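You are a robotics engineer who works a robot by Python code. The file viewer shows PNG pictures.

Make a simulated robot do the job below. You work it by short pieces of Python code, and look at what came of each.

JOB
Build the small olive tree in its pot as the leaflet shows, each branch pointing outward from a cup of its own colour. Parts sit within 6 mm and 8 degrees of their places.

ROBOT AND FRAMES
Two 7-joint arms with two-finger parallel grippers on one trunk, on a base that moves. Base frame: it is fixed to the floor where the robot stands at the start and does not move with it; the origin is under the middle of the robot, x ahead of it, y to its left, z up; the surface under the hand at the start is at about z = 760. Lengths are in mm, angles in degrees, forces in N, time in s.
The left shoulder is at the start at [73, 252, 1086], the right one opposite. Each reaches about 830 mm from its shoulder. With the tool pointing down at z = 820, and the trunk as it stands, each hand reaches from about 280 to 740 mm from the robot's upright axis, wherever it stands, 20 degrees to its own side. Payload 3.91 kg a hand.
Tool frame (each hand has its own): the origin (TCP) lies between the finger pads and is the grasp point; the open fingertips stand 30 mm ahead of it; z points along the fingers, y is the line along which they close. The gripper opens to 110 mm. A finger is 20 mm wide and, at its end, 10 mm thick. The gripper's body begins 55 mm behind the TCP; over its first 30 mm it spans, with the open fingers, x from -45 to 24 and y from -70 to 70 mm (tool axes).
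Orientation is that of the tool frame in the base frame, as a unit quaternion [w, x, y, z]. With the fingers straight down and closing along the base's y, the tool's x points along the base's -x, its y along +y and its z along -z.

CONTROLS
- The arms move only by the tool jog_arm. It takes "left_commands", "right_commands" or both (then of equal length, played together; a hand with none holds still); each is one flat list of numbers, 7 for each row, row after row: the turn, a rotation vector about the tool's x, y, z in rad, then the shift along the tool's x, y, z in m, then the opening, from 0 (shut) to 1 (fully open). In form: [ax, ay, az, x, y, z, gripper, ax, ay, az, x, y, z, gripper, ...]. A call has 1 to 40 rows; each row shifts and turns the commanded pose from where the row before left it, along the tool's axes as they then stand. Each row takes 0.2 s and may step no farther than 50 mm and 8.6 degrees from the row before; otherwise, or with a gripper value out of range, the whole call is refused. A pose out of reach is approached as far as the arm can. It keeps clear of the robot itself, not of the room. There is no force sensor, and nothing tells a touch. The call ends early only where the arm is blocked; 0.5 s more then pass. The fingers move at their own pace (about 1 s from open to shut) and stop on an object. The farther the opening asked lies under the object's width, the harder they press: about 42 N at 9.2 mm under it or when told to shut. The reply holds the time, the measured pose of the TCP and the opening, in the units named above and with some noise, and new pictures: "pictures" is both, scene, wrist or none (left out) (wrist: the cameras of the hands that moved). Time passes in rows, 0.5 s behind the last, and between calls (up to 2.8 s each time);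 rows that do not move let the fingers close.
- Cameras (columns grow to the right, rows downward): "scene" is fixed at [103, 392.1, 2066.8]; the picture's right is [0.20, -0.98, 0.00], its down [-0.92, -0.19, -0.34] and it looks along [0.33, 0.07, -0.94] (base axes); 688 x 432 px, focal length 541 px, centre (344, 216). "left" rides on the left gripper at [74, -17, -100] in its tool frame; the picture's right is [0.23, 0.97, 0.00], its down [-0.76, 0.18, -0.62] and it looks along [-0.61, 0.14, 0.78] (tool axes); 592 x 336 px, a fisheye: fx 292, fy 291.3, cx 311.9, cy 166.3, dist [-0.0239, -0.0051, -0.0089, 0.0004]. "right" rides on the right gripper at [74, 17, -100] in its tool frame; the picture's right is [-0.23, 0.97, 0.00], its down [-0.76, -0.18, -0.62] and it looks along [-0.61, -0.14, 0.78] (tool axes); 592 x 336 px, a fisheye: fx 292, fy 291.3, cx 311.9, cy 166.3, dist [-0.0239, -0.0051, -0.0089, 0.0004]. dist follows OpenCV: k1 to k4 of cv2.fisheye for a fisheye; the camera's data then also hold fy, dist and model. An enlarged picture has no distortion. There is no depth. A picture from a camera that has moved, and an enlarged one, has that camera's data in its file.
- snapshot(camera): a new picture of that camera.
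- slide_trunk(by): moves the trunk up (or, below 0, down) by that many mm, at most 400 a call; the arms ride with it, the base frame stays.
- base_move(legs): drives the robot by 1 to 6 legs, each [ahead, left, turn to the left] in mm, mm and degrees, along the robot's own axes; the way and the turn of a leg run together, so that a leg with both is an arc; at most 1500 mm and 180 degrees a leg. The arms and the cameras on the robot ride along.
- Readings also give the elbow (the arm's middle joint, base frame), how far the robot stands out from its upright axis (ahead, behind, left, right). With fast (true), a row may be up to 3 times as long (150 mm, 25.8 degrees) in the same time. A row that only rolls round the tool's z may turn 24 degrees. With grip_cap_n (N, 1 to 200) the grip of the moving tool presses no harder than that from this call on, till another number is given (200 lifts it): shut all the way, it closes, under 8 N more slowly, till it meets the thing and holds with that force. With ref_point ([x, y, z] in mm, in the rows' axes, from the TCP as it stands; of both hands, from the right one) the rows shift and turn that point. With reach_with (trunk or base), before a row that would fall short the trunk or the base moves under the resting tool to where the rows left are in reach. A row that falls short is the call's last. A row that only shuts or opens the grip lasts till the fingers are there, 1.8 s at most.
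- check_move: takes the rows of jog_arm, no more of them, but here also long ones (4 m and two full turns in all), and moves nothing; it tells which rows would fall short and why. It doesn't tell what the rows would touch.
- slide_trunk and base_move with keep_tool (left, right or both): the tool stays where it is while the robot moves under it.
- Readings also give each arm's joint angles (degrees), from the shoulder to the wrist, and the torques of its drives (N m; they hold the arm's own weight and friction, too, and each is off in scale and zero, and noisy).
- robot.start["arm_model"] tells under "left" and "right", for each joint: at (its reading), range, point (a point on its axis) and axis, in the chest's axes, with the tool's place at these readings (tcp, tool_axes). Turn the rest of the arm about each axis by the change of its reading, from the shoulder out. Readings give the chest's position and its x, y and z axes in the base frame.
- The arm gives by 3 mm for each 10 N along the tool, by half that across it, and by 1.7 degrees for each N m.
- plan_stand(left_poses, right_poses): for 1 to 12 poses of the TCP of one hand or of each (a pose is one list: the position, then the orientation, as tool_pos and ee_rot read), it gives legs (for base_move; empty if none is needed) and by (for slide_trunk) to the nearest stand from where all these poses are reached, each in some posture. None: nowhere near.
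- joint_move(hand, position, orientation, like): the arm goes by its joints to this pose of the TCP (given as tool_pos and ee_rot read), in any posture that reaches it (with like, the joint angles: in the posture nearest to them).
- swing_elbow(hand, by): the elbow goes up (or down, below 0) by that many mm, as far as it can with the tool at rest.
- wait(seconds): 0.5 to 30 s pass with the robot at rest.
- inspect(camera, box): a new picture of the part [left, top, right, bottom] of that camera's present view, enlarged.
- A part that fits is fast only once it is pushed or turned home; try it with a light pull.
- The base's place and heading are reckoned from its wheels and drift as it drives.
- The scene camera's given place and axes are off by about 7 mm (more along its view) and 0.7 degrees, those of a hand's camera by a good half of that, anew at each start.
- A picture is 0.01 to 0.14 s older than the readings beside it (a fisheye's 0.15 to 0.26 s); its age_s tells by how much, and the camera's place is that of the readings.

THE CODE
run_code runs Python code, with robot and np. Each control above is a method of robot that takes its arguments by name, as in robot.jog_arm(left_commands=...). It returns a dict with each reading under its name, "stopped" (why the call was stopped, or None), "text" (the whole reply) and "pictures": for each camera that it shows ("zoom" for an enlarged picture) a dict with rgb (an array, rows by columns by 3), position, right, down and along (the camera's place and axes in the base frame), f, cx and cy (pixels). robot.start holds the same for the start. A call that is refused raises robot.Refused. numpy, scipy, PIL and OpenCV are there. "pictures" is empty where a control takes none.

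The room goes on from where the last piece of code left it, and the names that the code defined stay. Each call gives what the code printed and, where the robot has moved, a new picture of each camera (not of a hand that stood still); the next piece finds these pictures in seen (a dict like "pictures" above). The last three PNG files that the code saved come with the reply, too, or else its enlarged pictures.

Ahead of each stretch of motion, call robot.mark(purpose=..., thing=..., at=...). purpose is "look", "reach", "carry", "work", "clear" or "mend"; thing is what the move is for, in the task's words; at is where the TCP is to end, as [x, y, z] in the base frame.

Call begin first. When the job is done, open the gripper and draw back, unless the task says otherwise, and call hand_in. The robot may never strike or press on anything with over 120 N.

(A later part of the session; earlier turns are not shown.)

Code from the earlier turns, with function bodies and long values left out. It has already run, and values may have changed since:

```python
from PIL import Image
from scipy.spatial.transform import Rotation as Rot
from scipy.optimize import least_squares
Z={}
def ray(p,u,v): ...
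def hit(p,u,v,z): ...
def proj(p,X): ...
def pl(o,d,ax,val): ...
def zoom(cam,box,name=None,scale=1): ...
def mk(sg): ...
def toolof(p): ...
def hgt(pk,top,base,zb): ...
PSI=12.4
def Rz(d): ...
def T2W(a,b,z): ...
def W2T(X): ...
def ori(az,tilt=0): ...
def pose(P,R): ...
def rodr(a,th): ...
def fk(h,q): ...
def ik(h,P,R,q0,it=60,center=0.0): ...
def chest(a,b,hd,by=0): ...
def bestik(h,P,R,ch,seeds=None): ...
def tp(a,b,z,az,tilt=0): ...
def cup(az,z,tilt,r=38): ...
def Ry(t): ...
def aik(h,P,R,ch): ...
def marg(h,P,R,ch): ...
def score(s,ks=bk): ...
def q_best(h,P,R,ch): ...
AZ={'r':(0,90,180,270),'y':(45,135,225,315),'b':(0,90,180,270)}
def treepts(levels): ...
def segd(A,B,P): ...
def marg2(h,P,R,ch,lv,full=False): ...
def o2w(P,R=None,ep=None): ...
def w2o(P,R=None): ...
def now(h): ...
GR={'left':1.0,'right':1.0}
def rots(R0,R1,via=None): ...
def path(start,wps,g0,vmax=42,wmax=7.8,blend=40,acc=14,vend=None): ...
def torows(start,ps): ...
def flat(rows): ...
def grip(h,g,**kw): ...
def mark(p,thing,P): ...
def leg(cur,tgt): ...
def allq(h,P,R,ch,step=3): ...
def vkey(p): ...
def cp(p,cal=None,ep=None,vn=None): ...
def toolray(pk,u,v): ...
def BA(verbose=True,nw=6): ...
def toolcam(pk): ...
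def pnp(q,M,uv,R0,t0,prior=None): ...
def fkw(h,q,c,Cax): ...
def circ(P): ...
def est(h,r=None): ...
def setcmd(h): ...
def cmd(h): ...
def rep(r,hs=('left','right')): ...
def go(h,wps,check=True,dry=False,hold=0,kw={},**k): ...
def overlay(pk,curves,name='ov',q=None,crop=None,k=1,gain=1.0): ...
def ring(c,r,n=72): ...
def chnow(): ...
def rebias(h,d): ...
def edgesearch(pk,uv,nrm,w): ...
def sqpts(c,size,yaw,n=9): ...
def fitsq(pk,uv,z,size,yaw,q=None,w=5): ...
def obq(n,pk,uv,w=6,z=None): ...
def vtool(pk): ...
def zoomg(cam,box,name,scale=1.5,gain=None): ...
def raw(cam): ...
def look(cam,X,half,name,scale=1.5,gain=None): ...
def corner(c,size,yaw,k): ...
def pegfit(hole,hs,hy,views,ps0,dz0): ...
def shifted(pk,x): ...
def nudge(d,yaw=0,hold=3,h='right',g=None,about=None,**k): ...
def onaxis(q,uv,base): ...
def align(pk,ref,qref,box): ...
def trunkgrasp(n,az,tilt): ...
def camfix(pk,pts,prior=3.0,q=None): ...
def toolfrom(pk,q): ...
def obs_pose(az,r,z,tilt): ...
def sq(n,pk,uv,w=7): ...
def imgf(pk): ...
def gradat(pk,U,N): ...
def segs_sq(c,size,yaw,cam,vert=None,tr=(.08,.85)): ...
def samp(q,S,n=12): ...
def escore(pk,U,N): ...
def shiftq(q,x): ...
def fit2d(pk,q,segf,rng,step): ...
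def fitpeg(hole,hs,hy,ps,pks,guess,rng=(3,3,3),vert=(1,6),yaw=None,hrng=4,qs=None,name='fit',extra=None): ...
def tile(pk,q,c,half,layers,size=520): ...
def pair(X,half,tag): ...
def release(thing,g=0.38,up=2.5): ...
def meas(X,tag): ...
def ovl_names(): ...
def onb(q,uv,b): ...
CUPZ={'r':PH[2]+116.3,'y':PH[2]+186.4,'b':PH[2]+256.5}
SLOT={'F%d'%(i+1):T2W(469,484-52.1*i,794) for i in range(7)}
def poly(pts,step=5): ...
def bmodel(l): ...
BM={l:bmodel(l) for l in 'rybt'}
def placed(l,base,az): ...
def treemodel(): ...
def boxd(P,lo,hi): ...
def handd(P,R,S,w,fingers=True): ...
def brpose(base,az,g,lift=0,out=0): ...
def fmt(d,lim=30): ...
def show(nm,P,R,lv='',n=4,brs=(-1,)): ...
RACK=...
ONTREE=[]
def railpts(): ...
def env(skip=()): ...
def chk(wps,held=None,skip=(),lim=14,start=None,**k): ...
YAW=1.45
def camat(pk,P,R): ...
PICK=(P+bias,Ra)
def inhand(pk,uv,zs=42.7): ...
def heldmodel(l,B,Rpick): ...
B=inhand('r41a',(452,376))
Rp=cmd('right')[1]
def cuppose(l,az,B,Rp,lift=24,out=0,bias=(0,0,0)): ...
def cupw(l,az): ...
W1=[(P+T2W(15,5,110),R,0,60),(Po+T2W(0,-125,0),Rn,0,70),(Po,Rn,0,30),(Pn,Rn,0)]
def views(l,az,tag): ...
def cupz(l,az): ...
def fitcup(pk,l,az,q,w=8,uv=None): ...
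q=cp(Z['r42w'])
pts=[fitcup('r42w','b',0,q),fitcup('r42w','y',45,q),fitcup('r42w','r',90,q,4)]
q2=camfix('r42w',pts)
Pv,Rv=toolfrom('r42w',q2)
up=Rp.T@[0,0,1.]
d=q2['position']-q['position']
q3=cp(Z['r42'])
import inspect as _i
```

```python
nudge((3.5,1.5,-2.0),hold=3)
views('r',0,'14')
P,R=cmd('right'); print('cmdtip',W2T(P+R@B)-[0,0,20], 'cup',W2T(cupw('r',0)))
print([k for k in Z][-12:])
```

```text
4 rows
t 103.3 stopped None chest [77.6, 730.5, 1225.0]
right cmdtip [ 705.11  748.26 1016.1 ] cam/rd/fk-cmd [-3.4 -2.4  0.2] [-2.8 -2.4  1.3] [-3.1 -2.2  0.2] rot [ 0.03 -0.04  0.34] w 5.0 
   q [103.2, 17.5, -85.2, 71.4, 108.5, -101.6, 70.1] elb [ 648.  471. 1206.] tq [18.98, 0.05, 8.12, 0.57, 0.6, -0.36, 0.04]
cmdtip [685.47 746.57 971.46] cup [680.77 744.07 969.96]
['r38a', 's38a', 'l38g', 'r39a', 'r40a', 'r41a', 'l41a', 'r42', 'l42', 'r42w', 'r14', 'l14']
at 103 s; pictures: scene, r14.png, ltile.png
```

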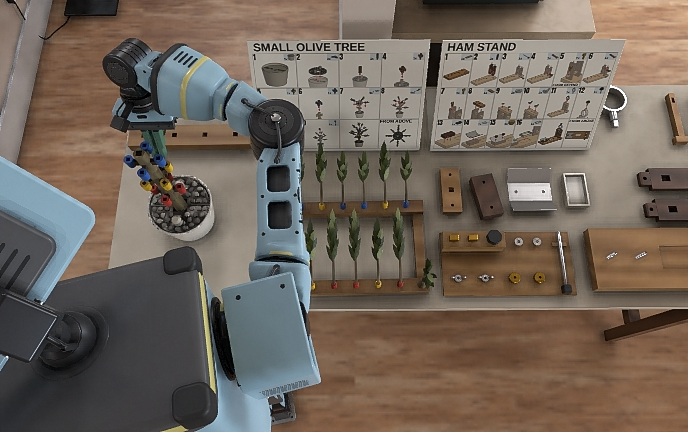

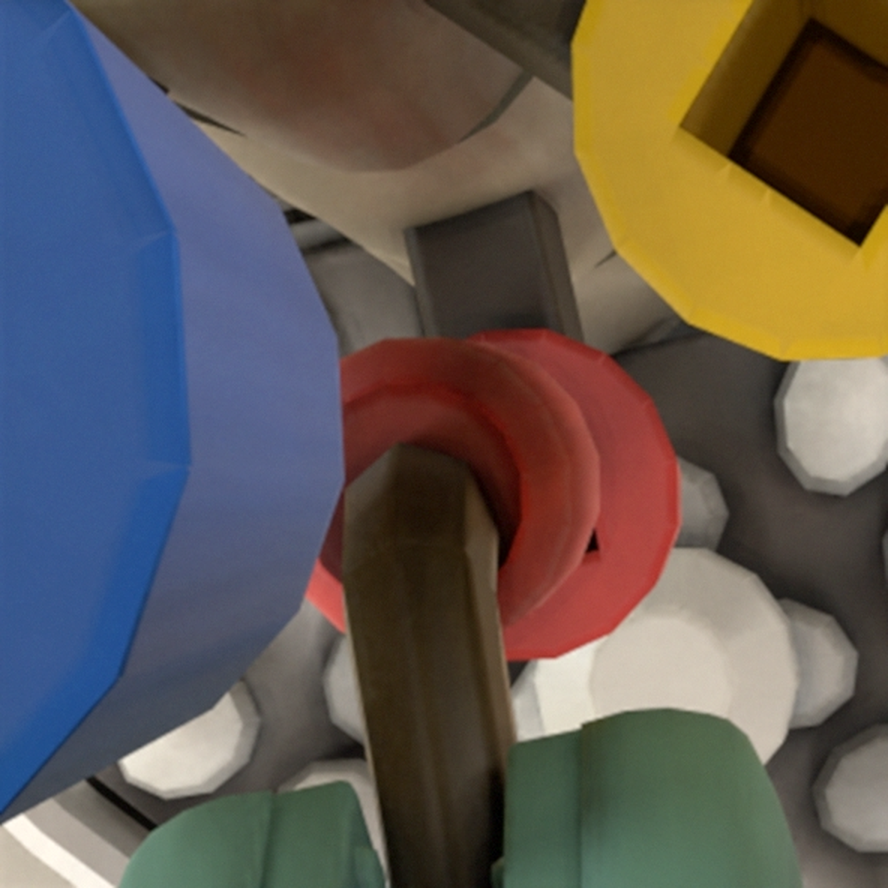

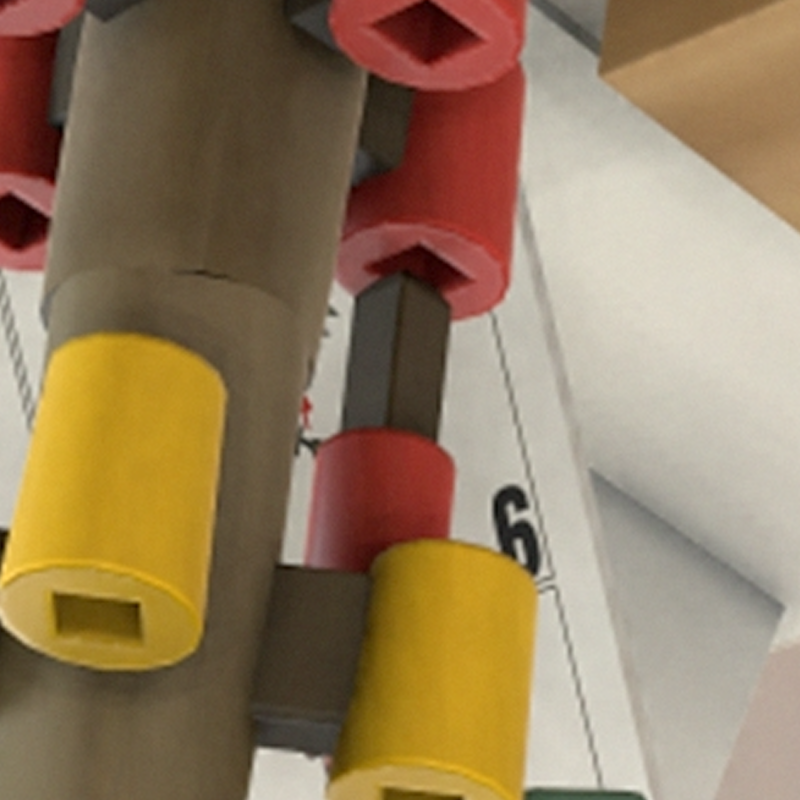

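```python
import dis
zoomg('right',[195,20,375,140],'r15w')
P,R=cmd('right')
q=camat('r15w',P,R)
X,uv=fitcup('r15w','y',45,q)
print(W2T(X),W2T(cupw('y',45)),uv)
d=W2T(cupw('y',45))-W2T(X); print('actual-cmd',d)
print('tip-cup',W2T(P+R@B)-[0,0,20]+d-W2T(cupw('r',0)))
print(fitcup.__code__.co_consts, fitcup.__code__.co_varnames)
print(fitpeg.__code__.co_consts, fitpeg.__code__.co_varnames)
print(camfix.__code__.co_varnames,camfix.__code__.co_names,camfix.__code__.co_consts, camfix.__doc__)
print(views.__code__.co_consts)
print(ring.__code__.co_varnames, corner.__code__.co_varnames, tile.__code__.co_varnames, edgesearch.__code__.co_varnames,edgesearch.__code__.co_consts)
```

```text
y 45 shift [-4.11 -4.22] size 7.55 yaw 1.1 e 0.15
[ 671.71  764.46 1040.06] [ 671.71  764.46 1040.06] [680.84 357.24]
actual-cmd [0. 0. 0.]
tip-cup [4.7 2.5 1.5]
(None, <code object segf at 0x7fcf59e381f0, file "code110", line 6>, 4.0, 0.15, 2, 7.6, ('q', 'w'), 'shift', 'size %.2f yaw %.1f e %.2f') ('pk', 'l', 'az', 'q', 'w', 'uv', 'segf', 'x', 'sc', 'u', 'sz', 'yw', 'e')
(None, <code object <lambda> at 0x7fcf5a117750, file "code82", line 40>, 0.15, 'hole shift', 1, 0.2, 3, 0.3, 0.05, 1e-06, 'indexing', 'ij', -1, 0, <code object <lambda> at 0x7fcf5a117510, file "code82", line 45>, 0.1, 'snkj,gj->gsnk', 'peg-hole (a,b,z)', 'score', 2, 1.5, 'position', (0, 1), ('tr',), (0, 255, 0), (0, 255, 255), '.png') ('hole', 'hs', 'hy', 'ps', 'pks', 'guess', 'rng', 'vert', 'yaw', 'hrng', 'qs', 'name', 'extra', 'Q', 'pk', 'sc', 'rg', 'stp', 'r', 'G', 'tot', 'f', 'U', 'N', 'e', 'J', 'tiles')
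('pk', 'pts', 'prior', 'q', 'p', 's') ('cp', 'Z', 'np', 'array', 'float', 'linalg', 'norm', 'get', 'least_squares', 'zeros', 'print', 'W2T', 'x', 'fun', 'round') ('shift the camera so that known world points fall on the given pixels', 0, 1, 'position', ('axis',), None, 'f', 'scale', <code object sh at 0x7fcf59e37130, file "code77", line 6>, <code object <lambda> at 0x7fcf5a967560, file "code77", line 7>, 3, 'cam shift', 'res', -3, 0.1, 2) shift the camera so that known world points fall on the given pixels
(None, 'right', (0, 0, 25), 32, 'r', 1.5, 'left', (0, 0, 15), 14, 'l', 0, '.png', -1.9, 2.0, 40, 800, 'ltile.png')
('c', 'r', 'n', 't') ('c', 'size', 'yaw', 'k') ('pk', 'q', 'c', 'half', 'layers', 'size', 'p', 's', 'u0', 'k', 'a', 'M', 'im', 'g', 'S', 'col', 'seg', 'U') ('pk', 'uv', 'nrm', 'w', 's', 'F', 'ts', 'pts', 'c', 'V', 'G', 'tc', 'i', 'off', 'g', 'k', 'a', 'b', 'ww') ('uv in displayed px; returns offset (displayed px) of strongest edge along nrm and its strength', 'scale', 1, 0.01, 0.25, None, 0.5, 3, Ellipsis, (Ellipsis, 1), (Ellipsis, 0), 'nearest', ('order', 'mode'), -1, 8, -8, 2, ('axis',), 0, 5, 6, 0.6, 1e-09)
at 103 s; pictures: r15w.png
```

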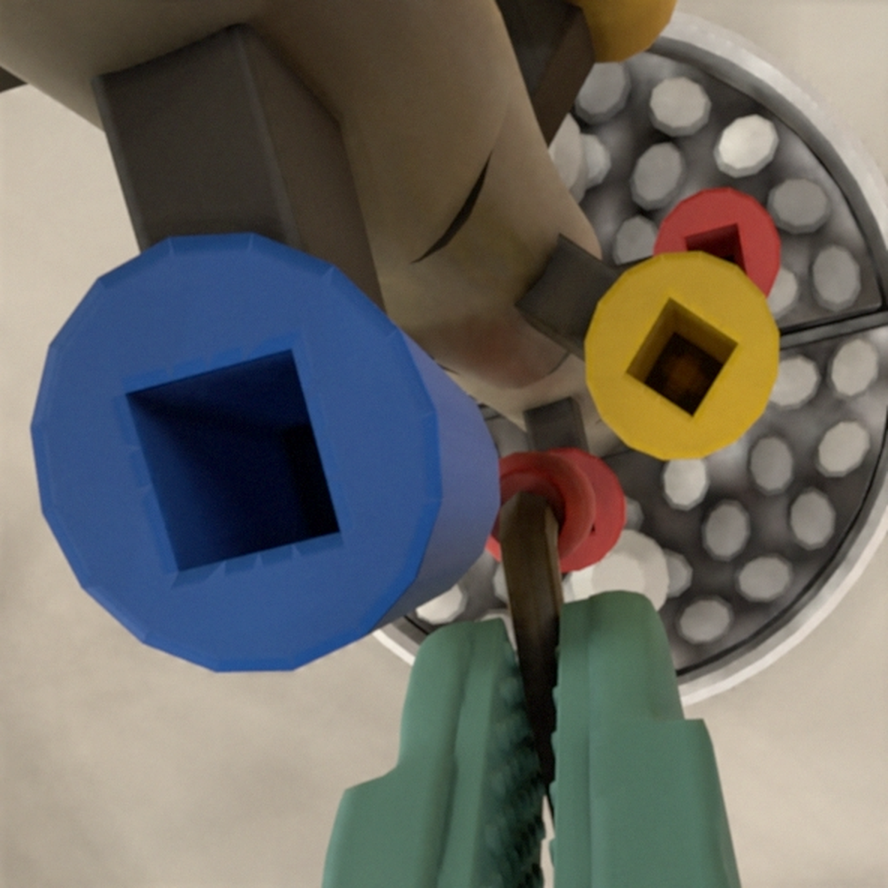

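```python
def ownfix(pk,cups,w=8):
    P,R=cmd('right'); q=camat(pk,P,R)
    pts=[fitcup(pk,l,az,q,w) for l,az in cups]
    q2=camfix(pk,pts)
    Pv,Rv=toolfrom(pk,q2)
    return q2,Pv,Rv
q2,Pv,Rv=ownfix('r15w',[('y',45),('b',0)])
print('vision-cmd',W2T(Pv)-W2T(P), 'rot',np.degrees(Rot.from_matrix(Rv@R.T).as_rotvec()))
print('tip-cup',W2T(Pv+Rv@B)-[0,0,20]-W2T(cupw('r',0)))
sb=Pv+Rv@B
def circ(c,r): return ring(c,r)
qq=camat('r14',Pv,Rv)
overlay('r14',[(ring(sb+[0,0,19.5],6.75),(0,255,0)),(ring(sb+[0,0,17.5],6.75),(0,255,255)),(ring(cupw('r',0),10.0),(255,255,0))],name='ov',q=qq)
```

```text
y 45 shift [-4.11 -4.22] size 7.55 yaw 1.1 e 0.15
b 0 shift [-4.04 -1.44] size 7.61 yaw -0.3 e 1.32
r15w cam shift [ 0.14 -0.56  1.04] res [-0.31 -1.62  0.31  1.62]
vision-cmd [-3.22 -2.98  1.25] rot [ 0.03 -0.04  0.34]
tip-cup [ 1.53 -0.65  2.72]
at 103 s; pictures: ov.png
```

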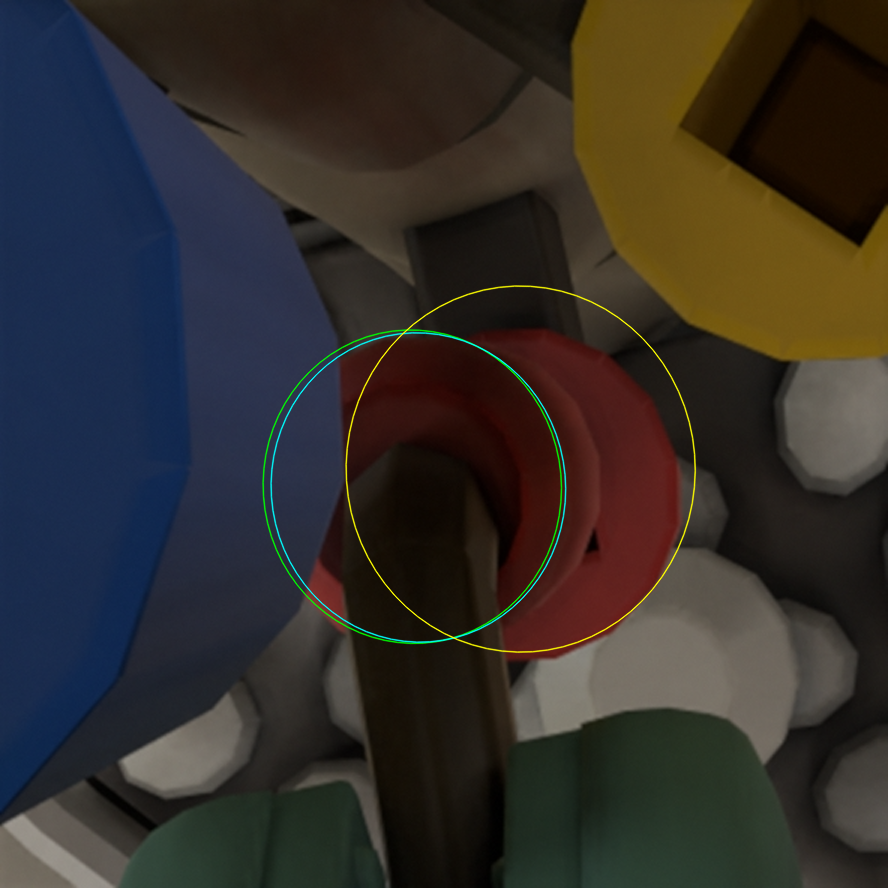

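```python
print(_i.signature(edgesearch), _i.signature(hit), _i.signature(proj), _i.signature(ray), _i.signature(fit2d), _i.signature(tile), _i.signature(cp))
def circpts(pk,q,pts,z,r=None):
    X=np.array([hit(q,u,v,z) for u,v in pts])
    def f(x): return np.linalg.norm(X[:,:2]-x[:2],axis=1)-(x[2] if r is None else r)
    s=least_squares(f,np.r_[X[:,:2].mean(0),8.0] if r is None else np.r_[X[:,:2].mean(0)])
    return np.r_[s.x[:2],z],(s.x[2] if r is None else r),s.fun
cz=CUPZ['r']
c,rr,e=circpts('r14',qq,[(530,329),(604,350),(660,404),(680,466),(678,532),(660,577),(606,637),(553,657),(510,659)],cz); print(W2T(c)-W2T(cupw('r',0)),rr,e)
s1,rr,e=circpts('r14',qq,[(345,358),(385,339),(440,339),(510,365),(558,420),(572,490),(556,560),(520,610)],cz+2.7+20+18); print(W2T(s1)-W2T(c),rr,e)
s2,rr,e=circpts('r14',qq,[(510,352),(560,380),(592,430),(599,480),(590,540),(555,590),(510,622)],cz+2.7+20); print(W2T(s2)-W2T(c),rr,e)
ql=shiftq(cp(Z['l14']),[-1.9,2.0])
try:
    fitpeg(cupw('r',0),7.6,YAW,7.0,['l14'],(0,0,4.2),rng=(3,3,0.6),vert=(1,12),qs={'l14':ql})
except Exception as e: print('err',e)
```

```text
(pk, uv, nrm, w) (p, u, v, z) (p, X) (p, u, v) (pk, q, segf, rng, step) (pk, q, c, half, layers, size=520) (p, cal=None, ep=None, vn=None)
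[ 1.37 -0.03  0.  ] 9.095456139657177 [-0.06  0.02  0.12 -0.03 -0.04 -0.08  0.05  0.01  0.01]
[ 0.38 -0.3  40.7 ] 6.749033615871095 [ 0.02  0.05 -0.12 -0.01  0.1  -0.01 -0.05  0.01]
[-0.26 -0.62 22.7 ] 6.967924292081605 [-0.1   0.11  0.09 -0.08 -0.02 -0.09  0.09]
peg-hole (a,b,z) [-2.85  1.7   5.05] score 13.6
at 103 s; pictures: fit.png
```

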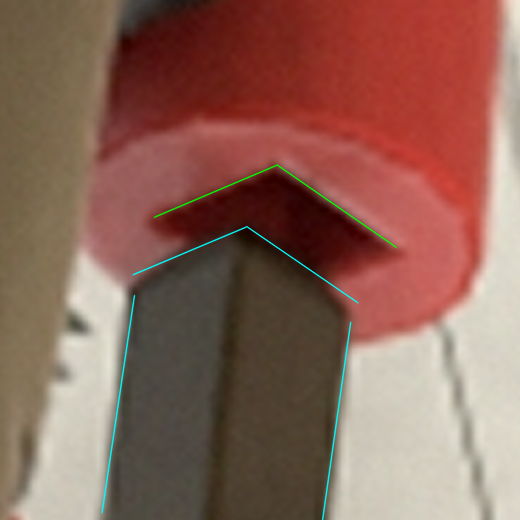

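```python
P,R=cmd('right')
D=lambda a,b,z: Rz(PSI)@np.array([a,b,z],float)
go('right',[(P+D(0.85,0.8,-0.7),R,GR['right']),(P+D(0.85,0.8,-7.5),R,GR['right'])],hold=2,vmax=25)
views('r',0,'16')
```

```text
4 rows
t 104.2 stopped None chest [77.7, 730.5, 1225.0]
right cmdtip [ 705.96  749.06 1008.6 ] cam/rd/fk-cmd [-2.9 -2.8  1.7] [-2.5 -0.5  0.8] [-3.  -1.7  0.2] rot [-0.11 -0.04  0.24] w 5.0 
   q [102.6, 17.1, -85.5, 70.8, 107.9, -101.2, 69.6] elb [ 649.  477. 1202.] tq [18.65, -0.1, 7.88, 0.95, 0.53, -0.28, -0.02]
at 104 s; pictures: scene, right, r16.png, ltile.png
```

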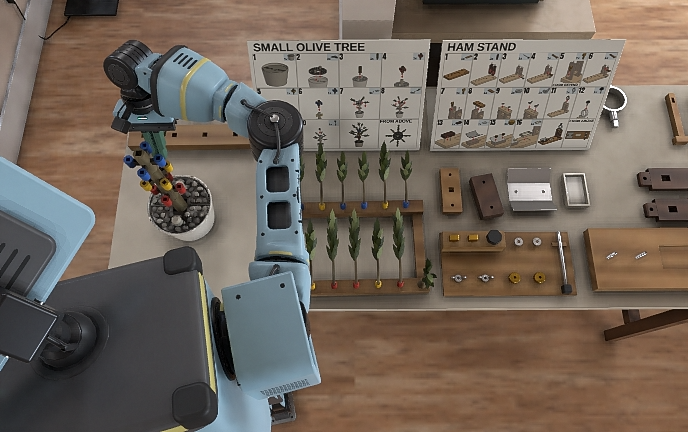

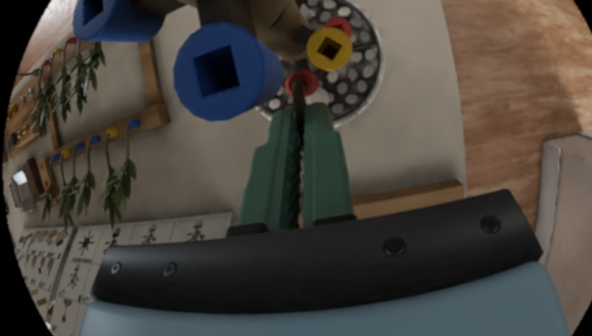

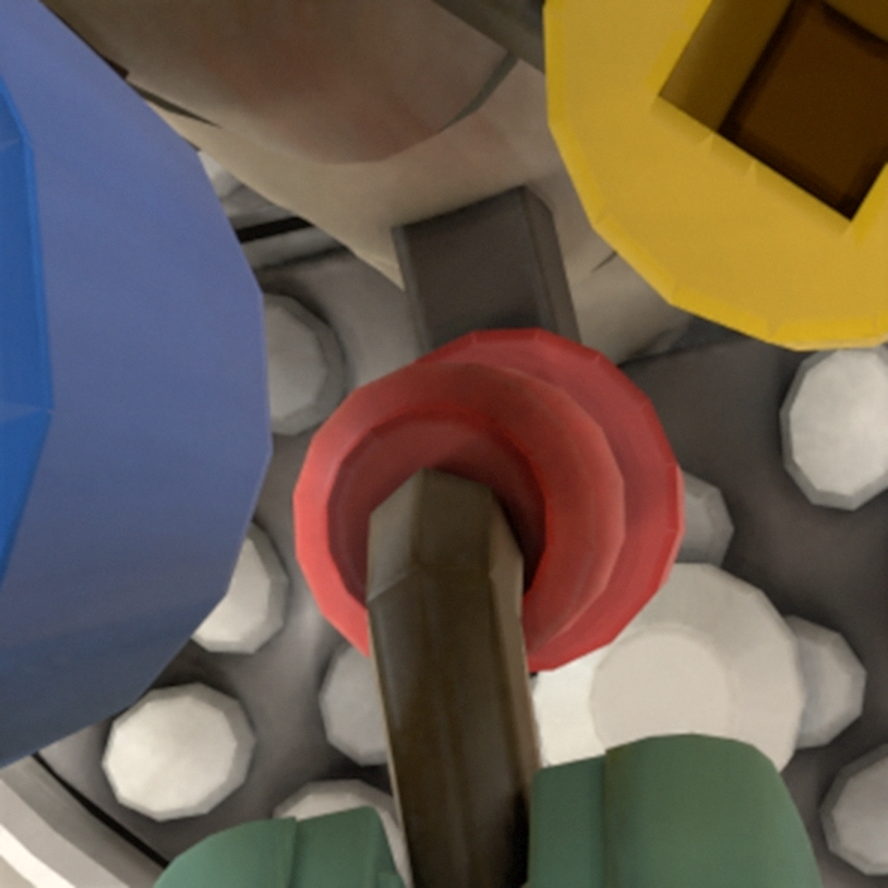

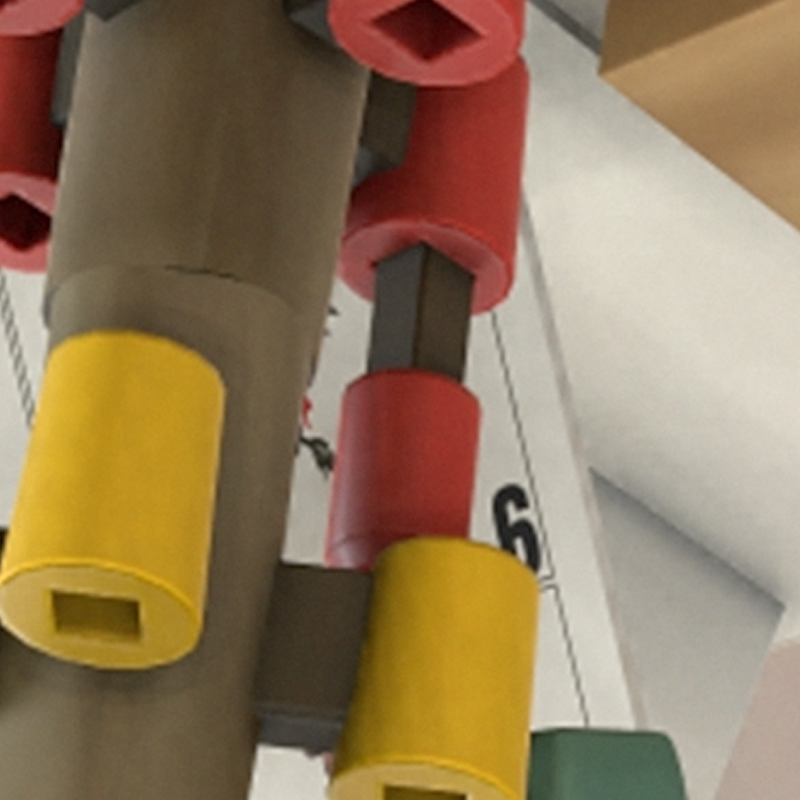

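```python
def lq(pk): return shiftq(cp(Z[pk]),[-1.9,2.0])
ql=lq('l16')
c=cupw('r',0)
im=tile('l16',ql,c+[0,0,10],22,[],800) if False else None
u=proj(ql,c); print(u)
overlay('l16',[(ring(c,9.1),(255,255,0))]+[(ring(c+[0,0,h],6.75),col) for h,col in ((15,(0,255,0)),(17,(0,255,255)),(19,(255,0,255)))],name='ov',q=ql,crop=(int(u[0]-130),int(u[1]-80),int(u[0]+130),int(u[1]+180)),k=3)
```

```text
[472.1  361.26]
at 104 s; pictures: ov.png
```

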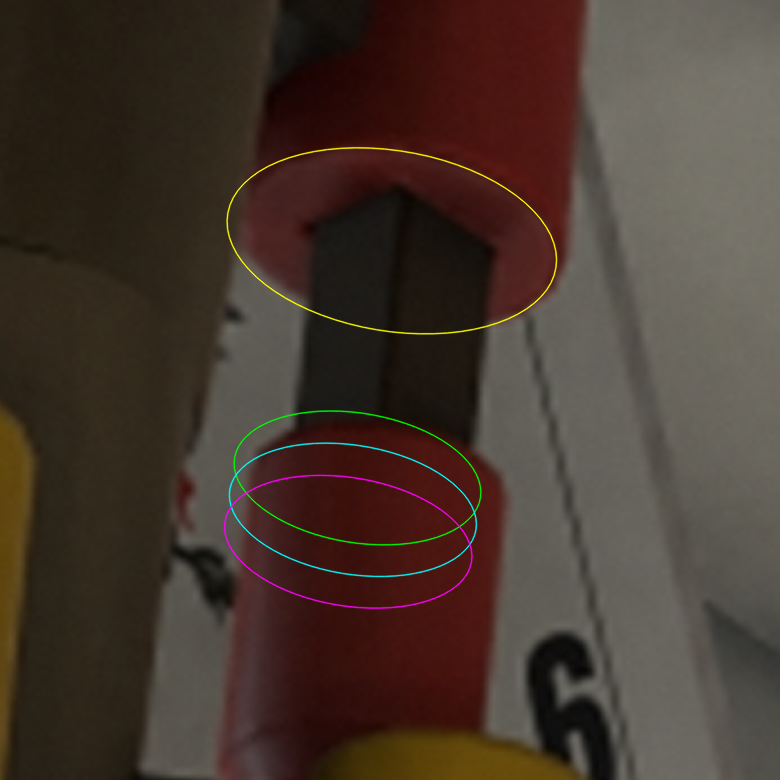

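```python
P,R=cmd('right')
go('right',[(P+D(-0.6,-0.6,-17.2),R,GR['right'])],hold=2,vmax=35)
views('r',0,'17')
```

```text
4 rows
t 105.2 stopped None chest [77.5, 730.5, 1225.0]
right cmdtip [705.36 748.46 991.4 ] cam/rd/fk-cmd [-2.5 -3.3  4.1] [-1.7 -3.   3.8] [-1.6 -3.1  2.1] rot [-0.05  0.01  0.15] w 5.0 
   q [101.1, 17.4, -85.8, 70.7, 106.9, -100.1, 68.9] elb [ 645.  477. 1197.] tq [16.65, -0.77, 6.41, 0.21, 0.33, -0.42, -0.04]
at 105 s; pictures: scene, right, r17.png, ltile.png
```

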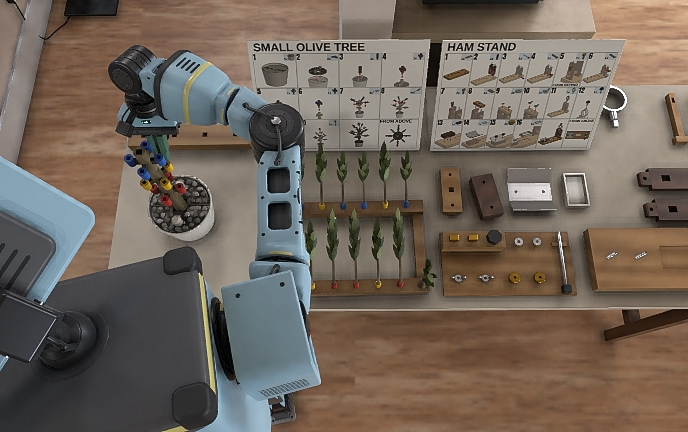

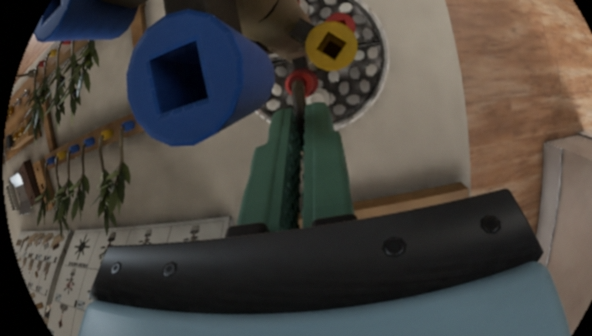

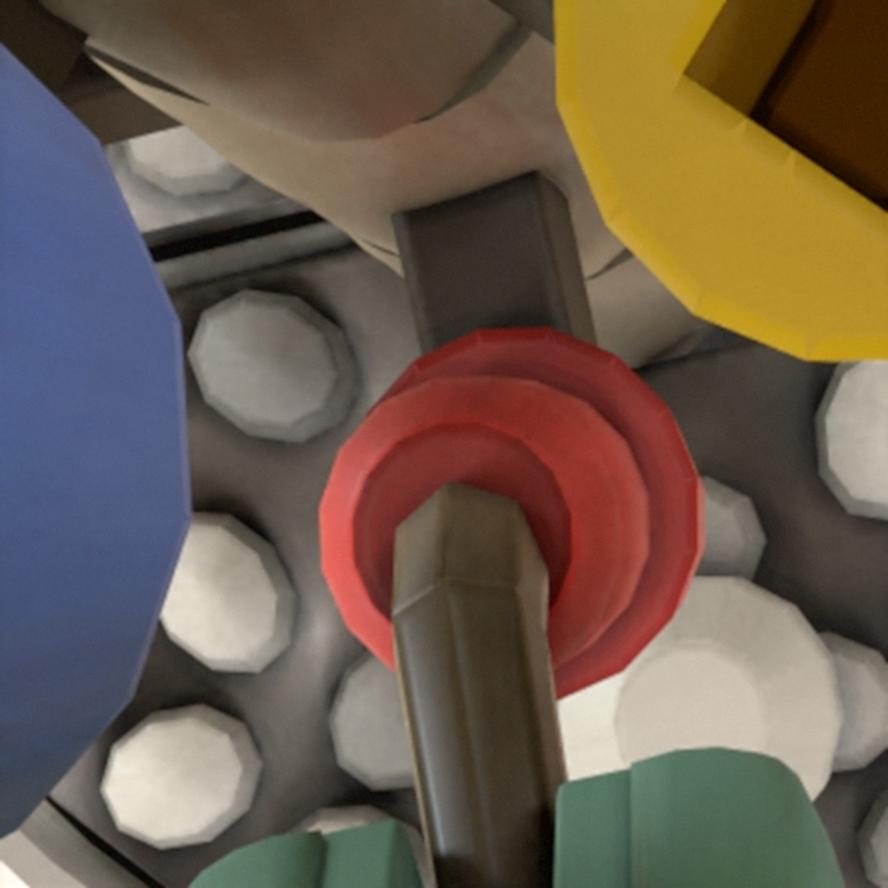

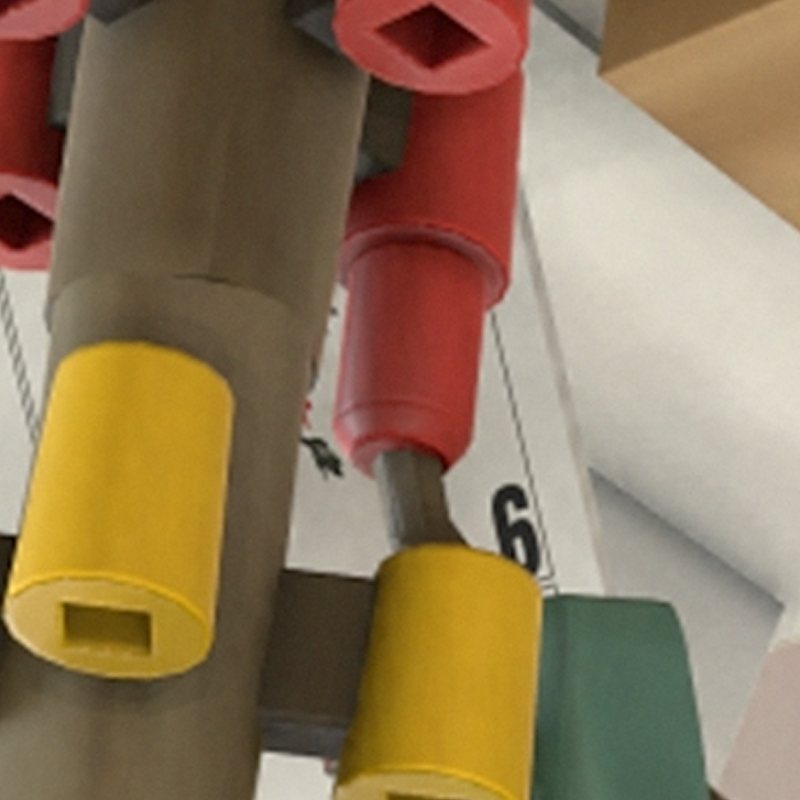

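```python
ONTREE.append(('r',0))
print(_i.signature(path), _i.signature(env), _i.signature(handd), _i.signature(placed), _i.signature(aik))
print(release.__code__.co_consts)
GOUT={'r':((12,22),30,0),'b':((12,24),8,0)}
P0,R0=cmd('right')
Pg,Rg=brpose(SLOT['F3'],0.6,GOUT['r'])
print(W2T(Pg),Rg, W2T(SLOT['F3']))
show('F3 outer',Pg,Rg)
Pc,Rc=brpose(cupw('r',270),270+YAW,GOUT['r'],lift=24.5)
show('r270 outer',Pc,Rc)
Pc,Rc=brpose(cupw('r',270),270+YAW,GOUT['r'],lift=0)
show('r270 outer',Pc,Rc)
print({k:(np.asarray(v).shape if not isinstance(v,dict) else v.keys()) for k,v in BM.items()})
print(BM['r'])
```

```text
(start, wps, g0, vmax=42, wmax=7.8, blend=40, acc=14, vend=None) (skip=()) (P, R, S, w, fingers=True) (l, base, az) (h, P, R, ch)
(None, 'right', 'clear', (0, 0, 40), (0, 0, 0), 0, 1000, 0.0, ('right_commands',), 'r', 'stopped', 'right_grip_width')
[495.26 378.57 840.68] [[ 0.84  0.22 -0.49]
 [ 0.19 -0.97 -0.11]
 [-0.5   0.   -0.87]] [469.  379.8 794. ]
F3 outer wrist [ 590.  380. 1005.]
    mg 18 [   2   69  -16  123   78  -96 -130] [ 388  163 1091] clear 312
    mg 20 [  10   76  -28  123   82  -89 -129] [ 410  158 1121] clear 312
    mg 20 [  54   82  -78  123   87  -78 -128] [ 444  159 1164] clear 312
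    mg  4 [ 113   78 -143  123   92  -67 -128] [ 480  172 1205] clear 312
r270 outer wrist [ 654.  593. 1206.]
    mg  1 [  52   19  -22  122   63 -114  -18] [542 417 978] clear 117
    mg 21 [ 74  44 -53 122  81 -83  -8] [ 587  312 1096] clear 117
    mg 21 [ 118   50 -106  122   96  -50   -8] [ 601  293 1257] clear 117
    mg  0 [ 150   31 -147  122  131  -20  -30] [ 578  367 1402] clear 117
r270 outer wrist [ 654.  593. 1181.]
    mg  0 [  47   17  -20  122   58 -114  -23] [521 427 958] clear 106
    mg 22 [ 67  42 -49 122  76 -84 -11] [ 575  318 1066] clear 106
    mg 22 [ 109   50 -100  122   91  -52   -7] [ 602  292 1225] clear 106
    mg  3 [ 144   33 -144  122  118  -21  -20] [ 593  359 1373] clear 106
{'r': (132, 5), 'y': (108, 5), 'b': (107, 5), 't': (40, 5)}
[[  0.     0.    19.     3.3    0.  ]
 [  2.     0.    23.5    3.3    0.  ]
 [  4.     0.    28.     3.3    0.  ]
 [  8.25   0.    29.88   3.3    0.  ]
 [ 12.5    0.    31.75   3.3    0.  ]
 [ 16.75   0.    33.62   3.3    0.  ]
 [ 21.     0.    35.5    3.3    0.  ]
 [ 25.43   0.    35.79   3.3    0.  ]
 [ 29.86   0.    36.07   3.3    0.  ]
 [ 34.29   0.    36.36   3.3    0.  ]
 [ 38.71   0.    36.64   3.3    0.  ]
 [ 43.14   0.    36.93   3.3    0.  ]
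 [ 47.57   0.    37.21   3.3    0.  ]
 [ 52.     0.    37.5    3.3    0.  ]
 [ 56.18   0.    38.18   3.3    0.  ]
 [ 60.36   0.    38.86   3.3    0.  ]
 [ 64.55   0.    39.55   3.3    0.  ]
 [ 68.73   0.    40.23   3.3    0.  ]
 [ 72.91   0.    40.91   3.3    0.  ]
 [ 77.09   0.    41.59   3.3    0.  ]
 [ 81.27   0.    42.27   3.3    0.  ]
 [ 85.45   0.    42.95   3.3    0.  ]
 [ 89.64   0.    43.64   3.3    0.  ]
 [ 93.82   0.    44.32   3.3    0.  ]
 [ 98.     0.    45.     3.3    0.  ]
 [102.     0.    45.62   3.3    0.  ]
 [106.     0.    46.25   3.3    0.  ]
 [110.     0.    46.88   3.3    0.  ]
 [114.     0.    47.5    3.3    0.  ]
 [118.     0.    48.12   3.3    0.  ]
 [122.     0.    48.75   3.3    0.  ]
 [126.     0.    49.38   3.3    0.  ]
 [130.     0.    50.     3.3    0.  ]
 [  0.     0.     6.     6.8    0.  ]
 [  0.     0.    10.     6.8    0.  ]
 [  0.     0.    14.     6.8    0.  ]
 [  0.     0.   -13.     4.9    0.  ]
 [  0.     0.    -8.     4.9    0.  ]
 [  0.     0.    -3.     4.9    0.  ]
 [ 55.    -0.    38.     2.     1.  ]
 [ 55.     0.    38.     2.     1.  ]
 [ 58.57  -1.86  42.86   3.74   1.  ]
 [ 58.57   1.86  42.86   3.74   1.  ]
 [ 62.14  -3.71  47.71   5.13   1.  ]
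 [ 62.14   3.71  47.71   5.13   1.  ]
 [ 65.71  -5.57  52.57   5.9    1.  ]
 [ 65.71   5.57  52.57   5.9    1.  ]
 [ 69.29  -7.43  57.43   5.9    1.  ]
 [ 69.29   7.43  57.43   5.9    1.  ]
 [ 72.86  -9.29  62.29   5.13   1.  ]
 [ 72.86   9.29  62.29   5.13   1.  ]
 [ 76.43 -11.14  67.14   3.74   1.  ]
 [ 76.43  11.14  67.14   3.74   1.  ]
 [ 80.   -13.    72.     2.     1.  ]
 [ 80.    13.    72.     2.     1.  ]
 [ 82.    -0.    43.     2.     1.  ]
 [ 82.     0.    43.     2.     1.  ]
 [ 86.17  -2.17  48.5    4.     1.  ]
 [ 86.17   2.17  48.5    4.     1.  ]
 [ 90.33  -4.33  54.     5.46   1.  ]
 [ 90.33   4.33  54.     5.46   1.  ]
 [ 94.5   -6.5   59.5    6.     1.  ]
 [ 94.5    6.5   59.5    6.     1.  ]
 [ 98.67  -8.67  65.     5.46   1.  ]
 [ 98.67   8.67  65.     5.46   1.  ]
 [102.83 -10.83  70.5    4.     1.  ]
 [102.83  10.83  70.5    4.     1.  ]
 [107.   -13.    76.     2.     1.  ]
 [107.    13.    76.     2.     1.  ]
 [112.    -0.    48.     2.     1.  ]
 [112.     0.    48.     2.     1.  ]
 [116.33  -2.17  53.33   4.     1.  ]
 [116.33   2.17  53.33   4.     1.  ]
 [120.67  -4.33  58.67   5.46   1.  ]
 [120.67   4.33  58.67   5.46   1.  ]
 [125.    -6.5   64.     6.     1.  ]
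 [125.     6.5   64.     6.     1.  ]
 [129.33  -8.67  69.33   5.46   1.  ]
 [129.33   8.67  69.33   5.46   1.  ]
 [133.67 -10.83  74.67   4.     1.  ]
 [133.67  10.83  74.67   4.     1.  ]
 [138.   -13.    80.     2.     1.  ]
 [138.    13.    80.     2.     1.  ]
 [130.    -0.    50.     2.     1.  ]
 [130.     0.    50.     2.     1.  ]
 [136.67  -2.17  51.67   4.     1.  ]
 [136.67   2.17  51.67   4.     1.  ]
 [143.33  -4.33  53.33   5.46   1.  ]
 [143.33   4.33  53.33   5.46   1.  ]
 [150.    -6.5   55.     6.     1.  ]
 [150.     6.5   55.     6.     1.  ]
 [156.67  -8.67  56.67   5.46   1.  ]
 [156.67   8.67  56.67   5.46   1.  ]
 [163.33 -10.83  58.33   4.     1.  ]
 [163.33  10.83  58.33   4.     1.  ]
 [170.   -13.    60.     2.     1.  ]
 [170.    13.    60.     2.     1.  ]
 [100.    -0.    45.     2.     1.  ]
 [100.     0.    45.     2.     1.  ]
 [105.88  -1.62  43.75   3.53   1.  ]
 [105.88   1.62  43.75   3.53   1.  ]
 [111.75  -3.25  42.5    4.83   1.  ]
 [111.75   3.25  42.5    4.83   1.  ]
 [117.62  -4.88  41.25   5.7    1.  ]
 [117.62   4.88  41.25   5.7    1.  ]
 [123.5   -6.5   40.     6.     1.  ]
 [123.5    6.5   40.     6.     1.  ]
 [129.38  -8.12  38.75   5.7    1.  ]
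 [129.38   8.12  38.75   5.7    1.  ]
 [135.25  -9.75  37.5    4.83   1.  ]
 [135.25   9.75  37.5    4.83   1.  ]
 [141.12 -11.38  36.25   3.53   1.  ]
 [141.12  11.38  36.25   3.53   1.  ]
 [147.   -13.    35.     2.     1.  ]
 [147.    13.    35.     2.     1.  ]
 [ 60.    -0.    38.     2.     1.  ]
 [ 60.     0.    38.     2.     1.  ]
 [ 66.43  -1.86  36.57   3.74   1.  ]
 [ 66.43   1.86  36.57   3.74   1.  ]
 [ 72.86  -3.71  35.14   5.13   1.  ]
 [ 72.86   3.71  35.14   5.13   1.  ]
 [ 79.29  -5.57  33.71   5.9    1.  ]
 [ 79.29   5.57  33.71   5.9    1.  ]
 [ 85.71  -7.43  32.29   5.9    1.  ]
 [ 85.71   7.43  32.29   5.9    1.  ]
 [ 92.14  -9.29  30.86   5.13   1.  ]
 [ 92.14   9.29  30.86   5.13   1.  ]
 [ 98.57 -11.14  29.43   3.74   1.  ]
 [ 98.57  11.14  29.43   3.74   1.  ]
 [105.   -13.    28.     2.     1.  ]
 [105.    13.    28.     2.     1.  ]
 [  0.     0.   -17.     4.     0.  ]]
at 105 s; pictures: none, as the robot has not moved
```

```python
def rollz(R,deg): return R@Rot.from_rotvec([0,0,np.radians(deg)]).as_matrix()
def slerp(Ra,Rb,t): return Ra@Rot.from_rotvec(t*Rot.from_matrix(Ra.T@Rb).as_rotvec()).as_matrix()
def rollpath(Ra,Rb,sign,t):
    # Rb = swing * Ra * roll ; interpolate both, roll in given sense
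    za,zb=Ra[:,2],Rb[:,2]; ax=np.cross(za,zb); s=np.linalg.norm(ax); ang=np.arctan2(s,za@zb); ax=ax/s if s>1e-9 else ax
    Sw=Rot.from_rotvec(ax*ang).as_matrix(); M=(Sw@Ra).T@Rb; r=np.degrees(np.arctan2(M[1,0],M[0,0]))
    if sign>0 and r<0: r+=360
    if sign<0 and r>0: r-=360
    return Rot.from_rotvec(ax*ang*t).as_matrix()@rollz(Ra,r*t)
P0,R0=cmd('right')
biasF=np.array([-1.1,-2.15,0.8])
Pg,Rg=brpose(SLOT['F3']+D(0,1,0),0.6,GOUT['r'])
Pa=Pg-38*Rg[:,2]-D(*biasF)*0
W=[(P0-42*R0[:,2]+D(14,0,0),R0,0.17,25),
   (T2W(770,660,1075),rollpath(R0,Rg,-1,0.2),0.2,60),
   (T2W(660,470,1030),rollpath(R0,Rg,-1,0.65),0.2,60),
   (Pa-45*Rg[:,2],Rg,0.2,30),
   (Pa,Rg,0.2)]
GRs=GR['right']; GR['right']=0.16
chk(W,start=(P0+[0,0,1.5],R0),lim=16)
go('right',W,dry=True)
GR['right']=GRs
```

```text
29 rows; near: 0[bumpL:8 fing:3 fingL:5] 1[fing:4 fingL:0] 2[fing:11 fingL:-2] 3[fingL:-1] 4[fingL:4] 26[fingL:15] 27[fingL:15] 28[fing:13 fingL:15]
29 rows; CHECK: every row is in reach
at 105 s; pictures: scene
```

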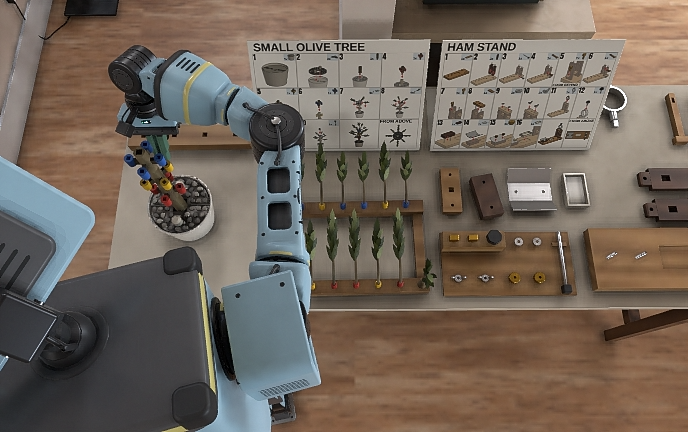

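```python
W=[(P0-62*R0[:,2]+D(0,0,6),R0,0.17,25),
   (T2W(750,660,1085),rollpath(R0,Rg,-1,0.2),0.2,60),
   (T2W(650,470,1030),rollpath(R0,Rg,-1,0.65),0.2,60),
   (Pa-45*Rg[:,2]+D(-8,0,6),Rg,0.2,30),
   (Pa,Rg,0.2)]
GRs=GR['right']; GR['right']=0.16
chk(W,start=(P0+[0,0,1.5],R0),lim=25)
GR['right']=GRs
```

```text
30 rows; near: 0[bodyL:21 bumpL:9 cam:22 fing:3 fingL:9] 1[fing:4 fingL:10] 2[fingL:12] 3[fingL:18] 4[fingL:20] 27[fingL:19] 28[fing:17 fingL:16] 29[fing:13 fingL:15]
at 105 s; pictures: none, as the robot has not moved
```

```python
release('red branch 1',0.16,1.5)
mark('reach','red branch 2',Pa)
go('right',W,hold=2)
look('right',SLOT['F3']+[0,0,20],45,'r18',1.5)
```

```text
None 17.0
32 rows
t 112.4 stopped None chest [78.1, 730.8, 1224.2]
right cmdtip [499.26 379.62 847.61] cam/rd/fk-cmd [-3.  -4.2  1.5] [-1.9 -2.2  3. ] [-1.9 -2.8  0.3] rot [-0.19 -0.1   0.04] w 21.1 
   q [72.6, 84.3, -90.8, 124.2, 91.9, -81.6, -128.5] elb [ 448.  156. 1183.] tq [5.38, 7.26, 5.8, 2.14, 0.58, -0.53, 0.01]
at 112 s; pictures: scene, right, r18.png
```

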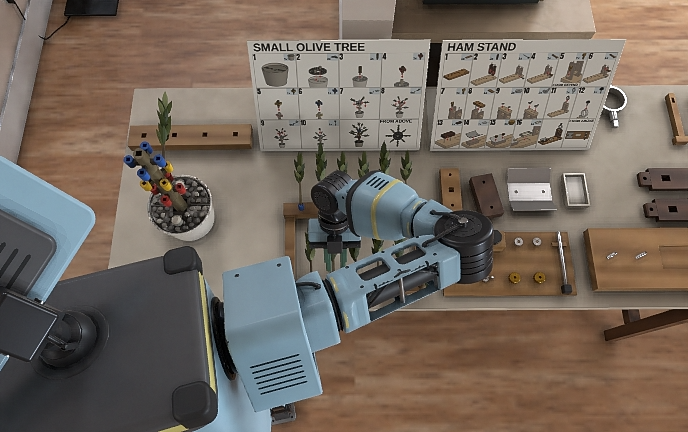

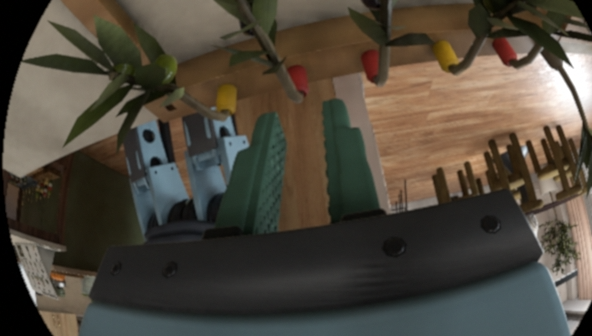

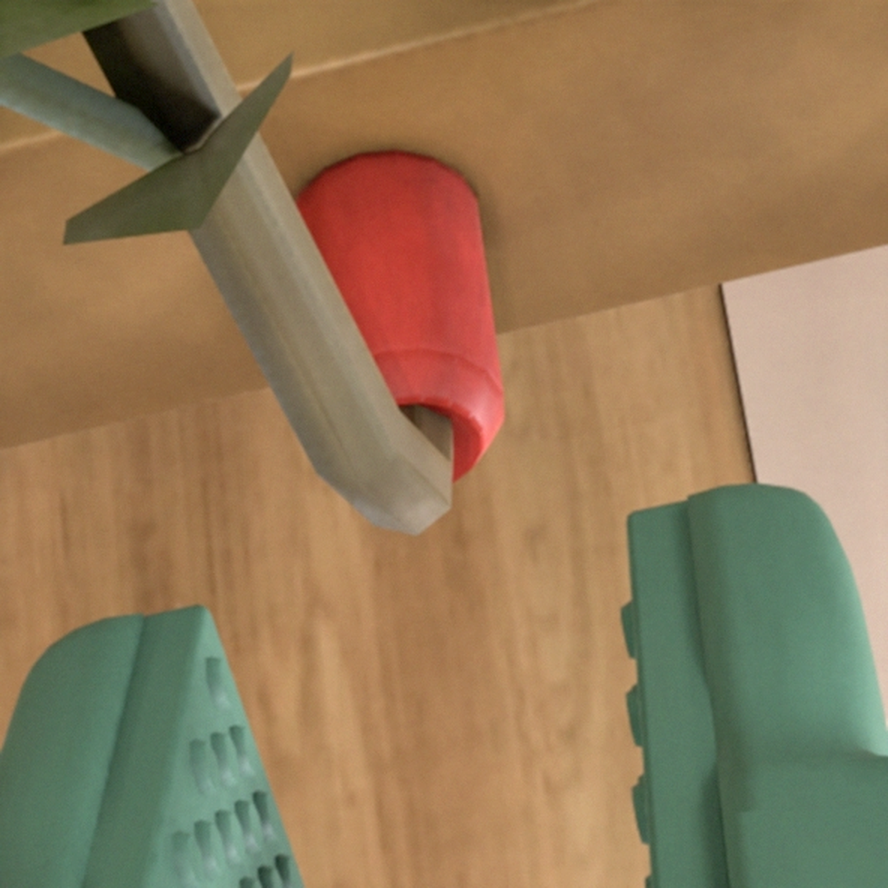

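```python
def ownq(pk):
    P,R=cmd('right'); return camat(pk,P,R)
q=ownq('r18')
for dz in (0,-2):
    c,rr,e=circpts('r18',q,[(299,197),(340,162),(390,151),(440,163),(478,198)],794+dz,6.75); print('base',W2T(c)-W2T(SLOT['F3']),e)
    for (u,v,h) in [(135,20,37),(235,190,36.5),(335,380,35),(395,490,29)]:
        print('stem',W2T(hit(q,u,v,794+h+dz))-W2T(SLOT['F3']))
S=SLOT['F3']+D(1.5,2.8,-1)
M=placed('r',S,0.6)
overlay('r18',[(M[:33,:3],(0,255,0)),(ring(S,6.75),(0,255,255)),(ring(S+[0,0,15],6.75),(0,255,255)),(ring(S+[0,0,19.5],5),(0,255,255))],name='ov',q=q)
```

```text
base [7.87 6.09 0.  ] [-0.01  0.05  0.06 -0.16  0.1 ]
stem [66.94  7.23 37.  ]
stem [54.23  6.21 36.5 ]
stem [35.97  5.65 35.  ]
stem [16.13  6.3  29.  ]
base [ 5.7   6.41 -2.  ] [ 0.05  0.04  0.04 -0.17  0.17]
stem [65.    7.76 35.  ]
stem [52.03  6.72 34.5 ]
stem [33.42  6.14 33.  ]
stem [13.35  6.77 27.  ]
at 112 s; pictures: ov.png
```

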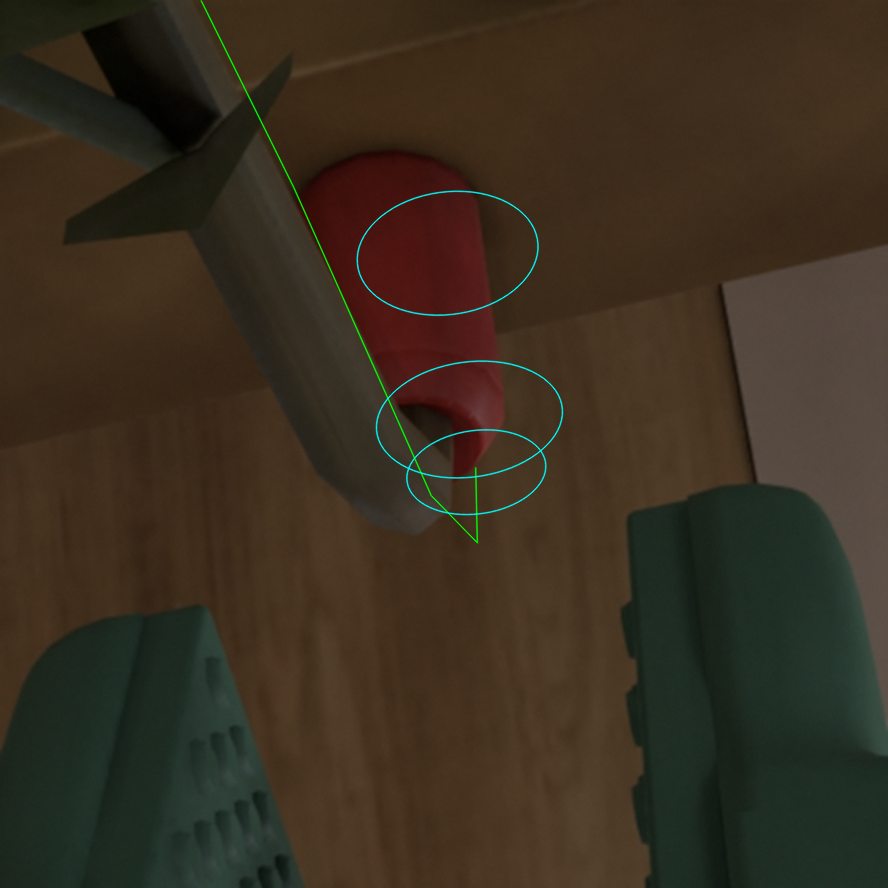

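```python
tq=camat('r18',np.zeros(3),np.eye(3))
print(hit(tq,205,606,30),hit(tq,629,513,30))
look('left',SLOT['F3']+[0,0,15],14,'l18',1.0)
ql=lq('l18')
S=SLOT['F3']
overlay('l18',[(ring(S,6.75),(0,255,255)),(ring(S+[0,0,15],6.75),(0,255,255)),(placed('r',S,0.6)[:33,:3],(0,255,0))],name='ov',q=ql)
```

```text
[  8.66 -14.06  30.  ] [ 8.72  9.84 30.  ]
at 112 s; pictures: l18.png, ov.png
```

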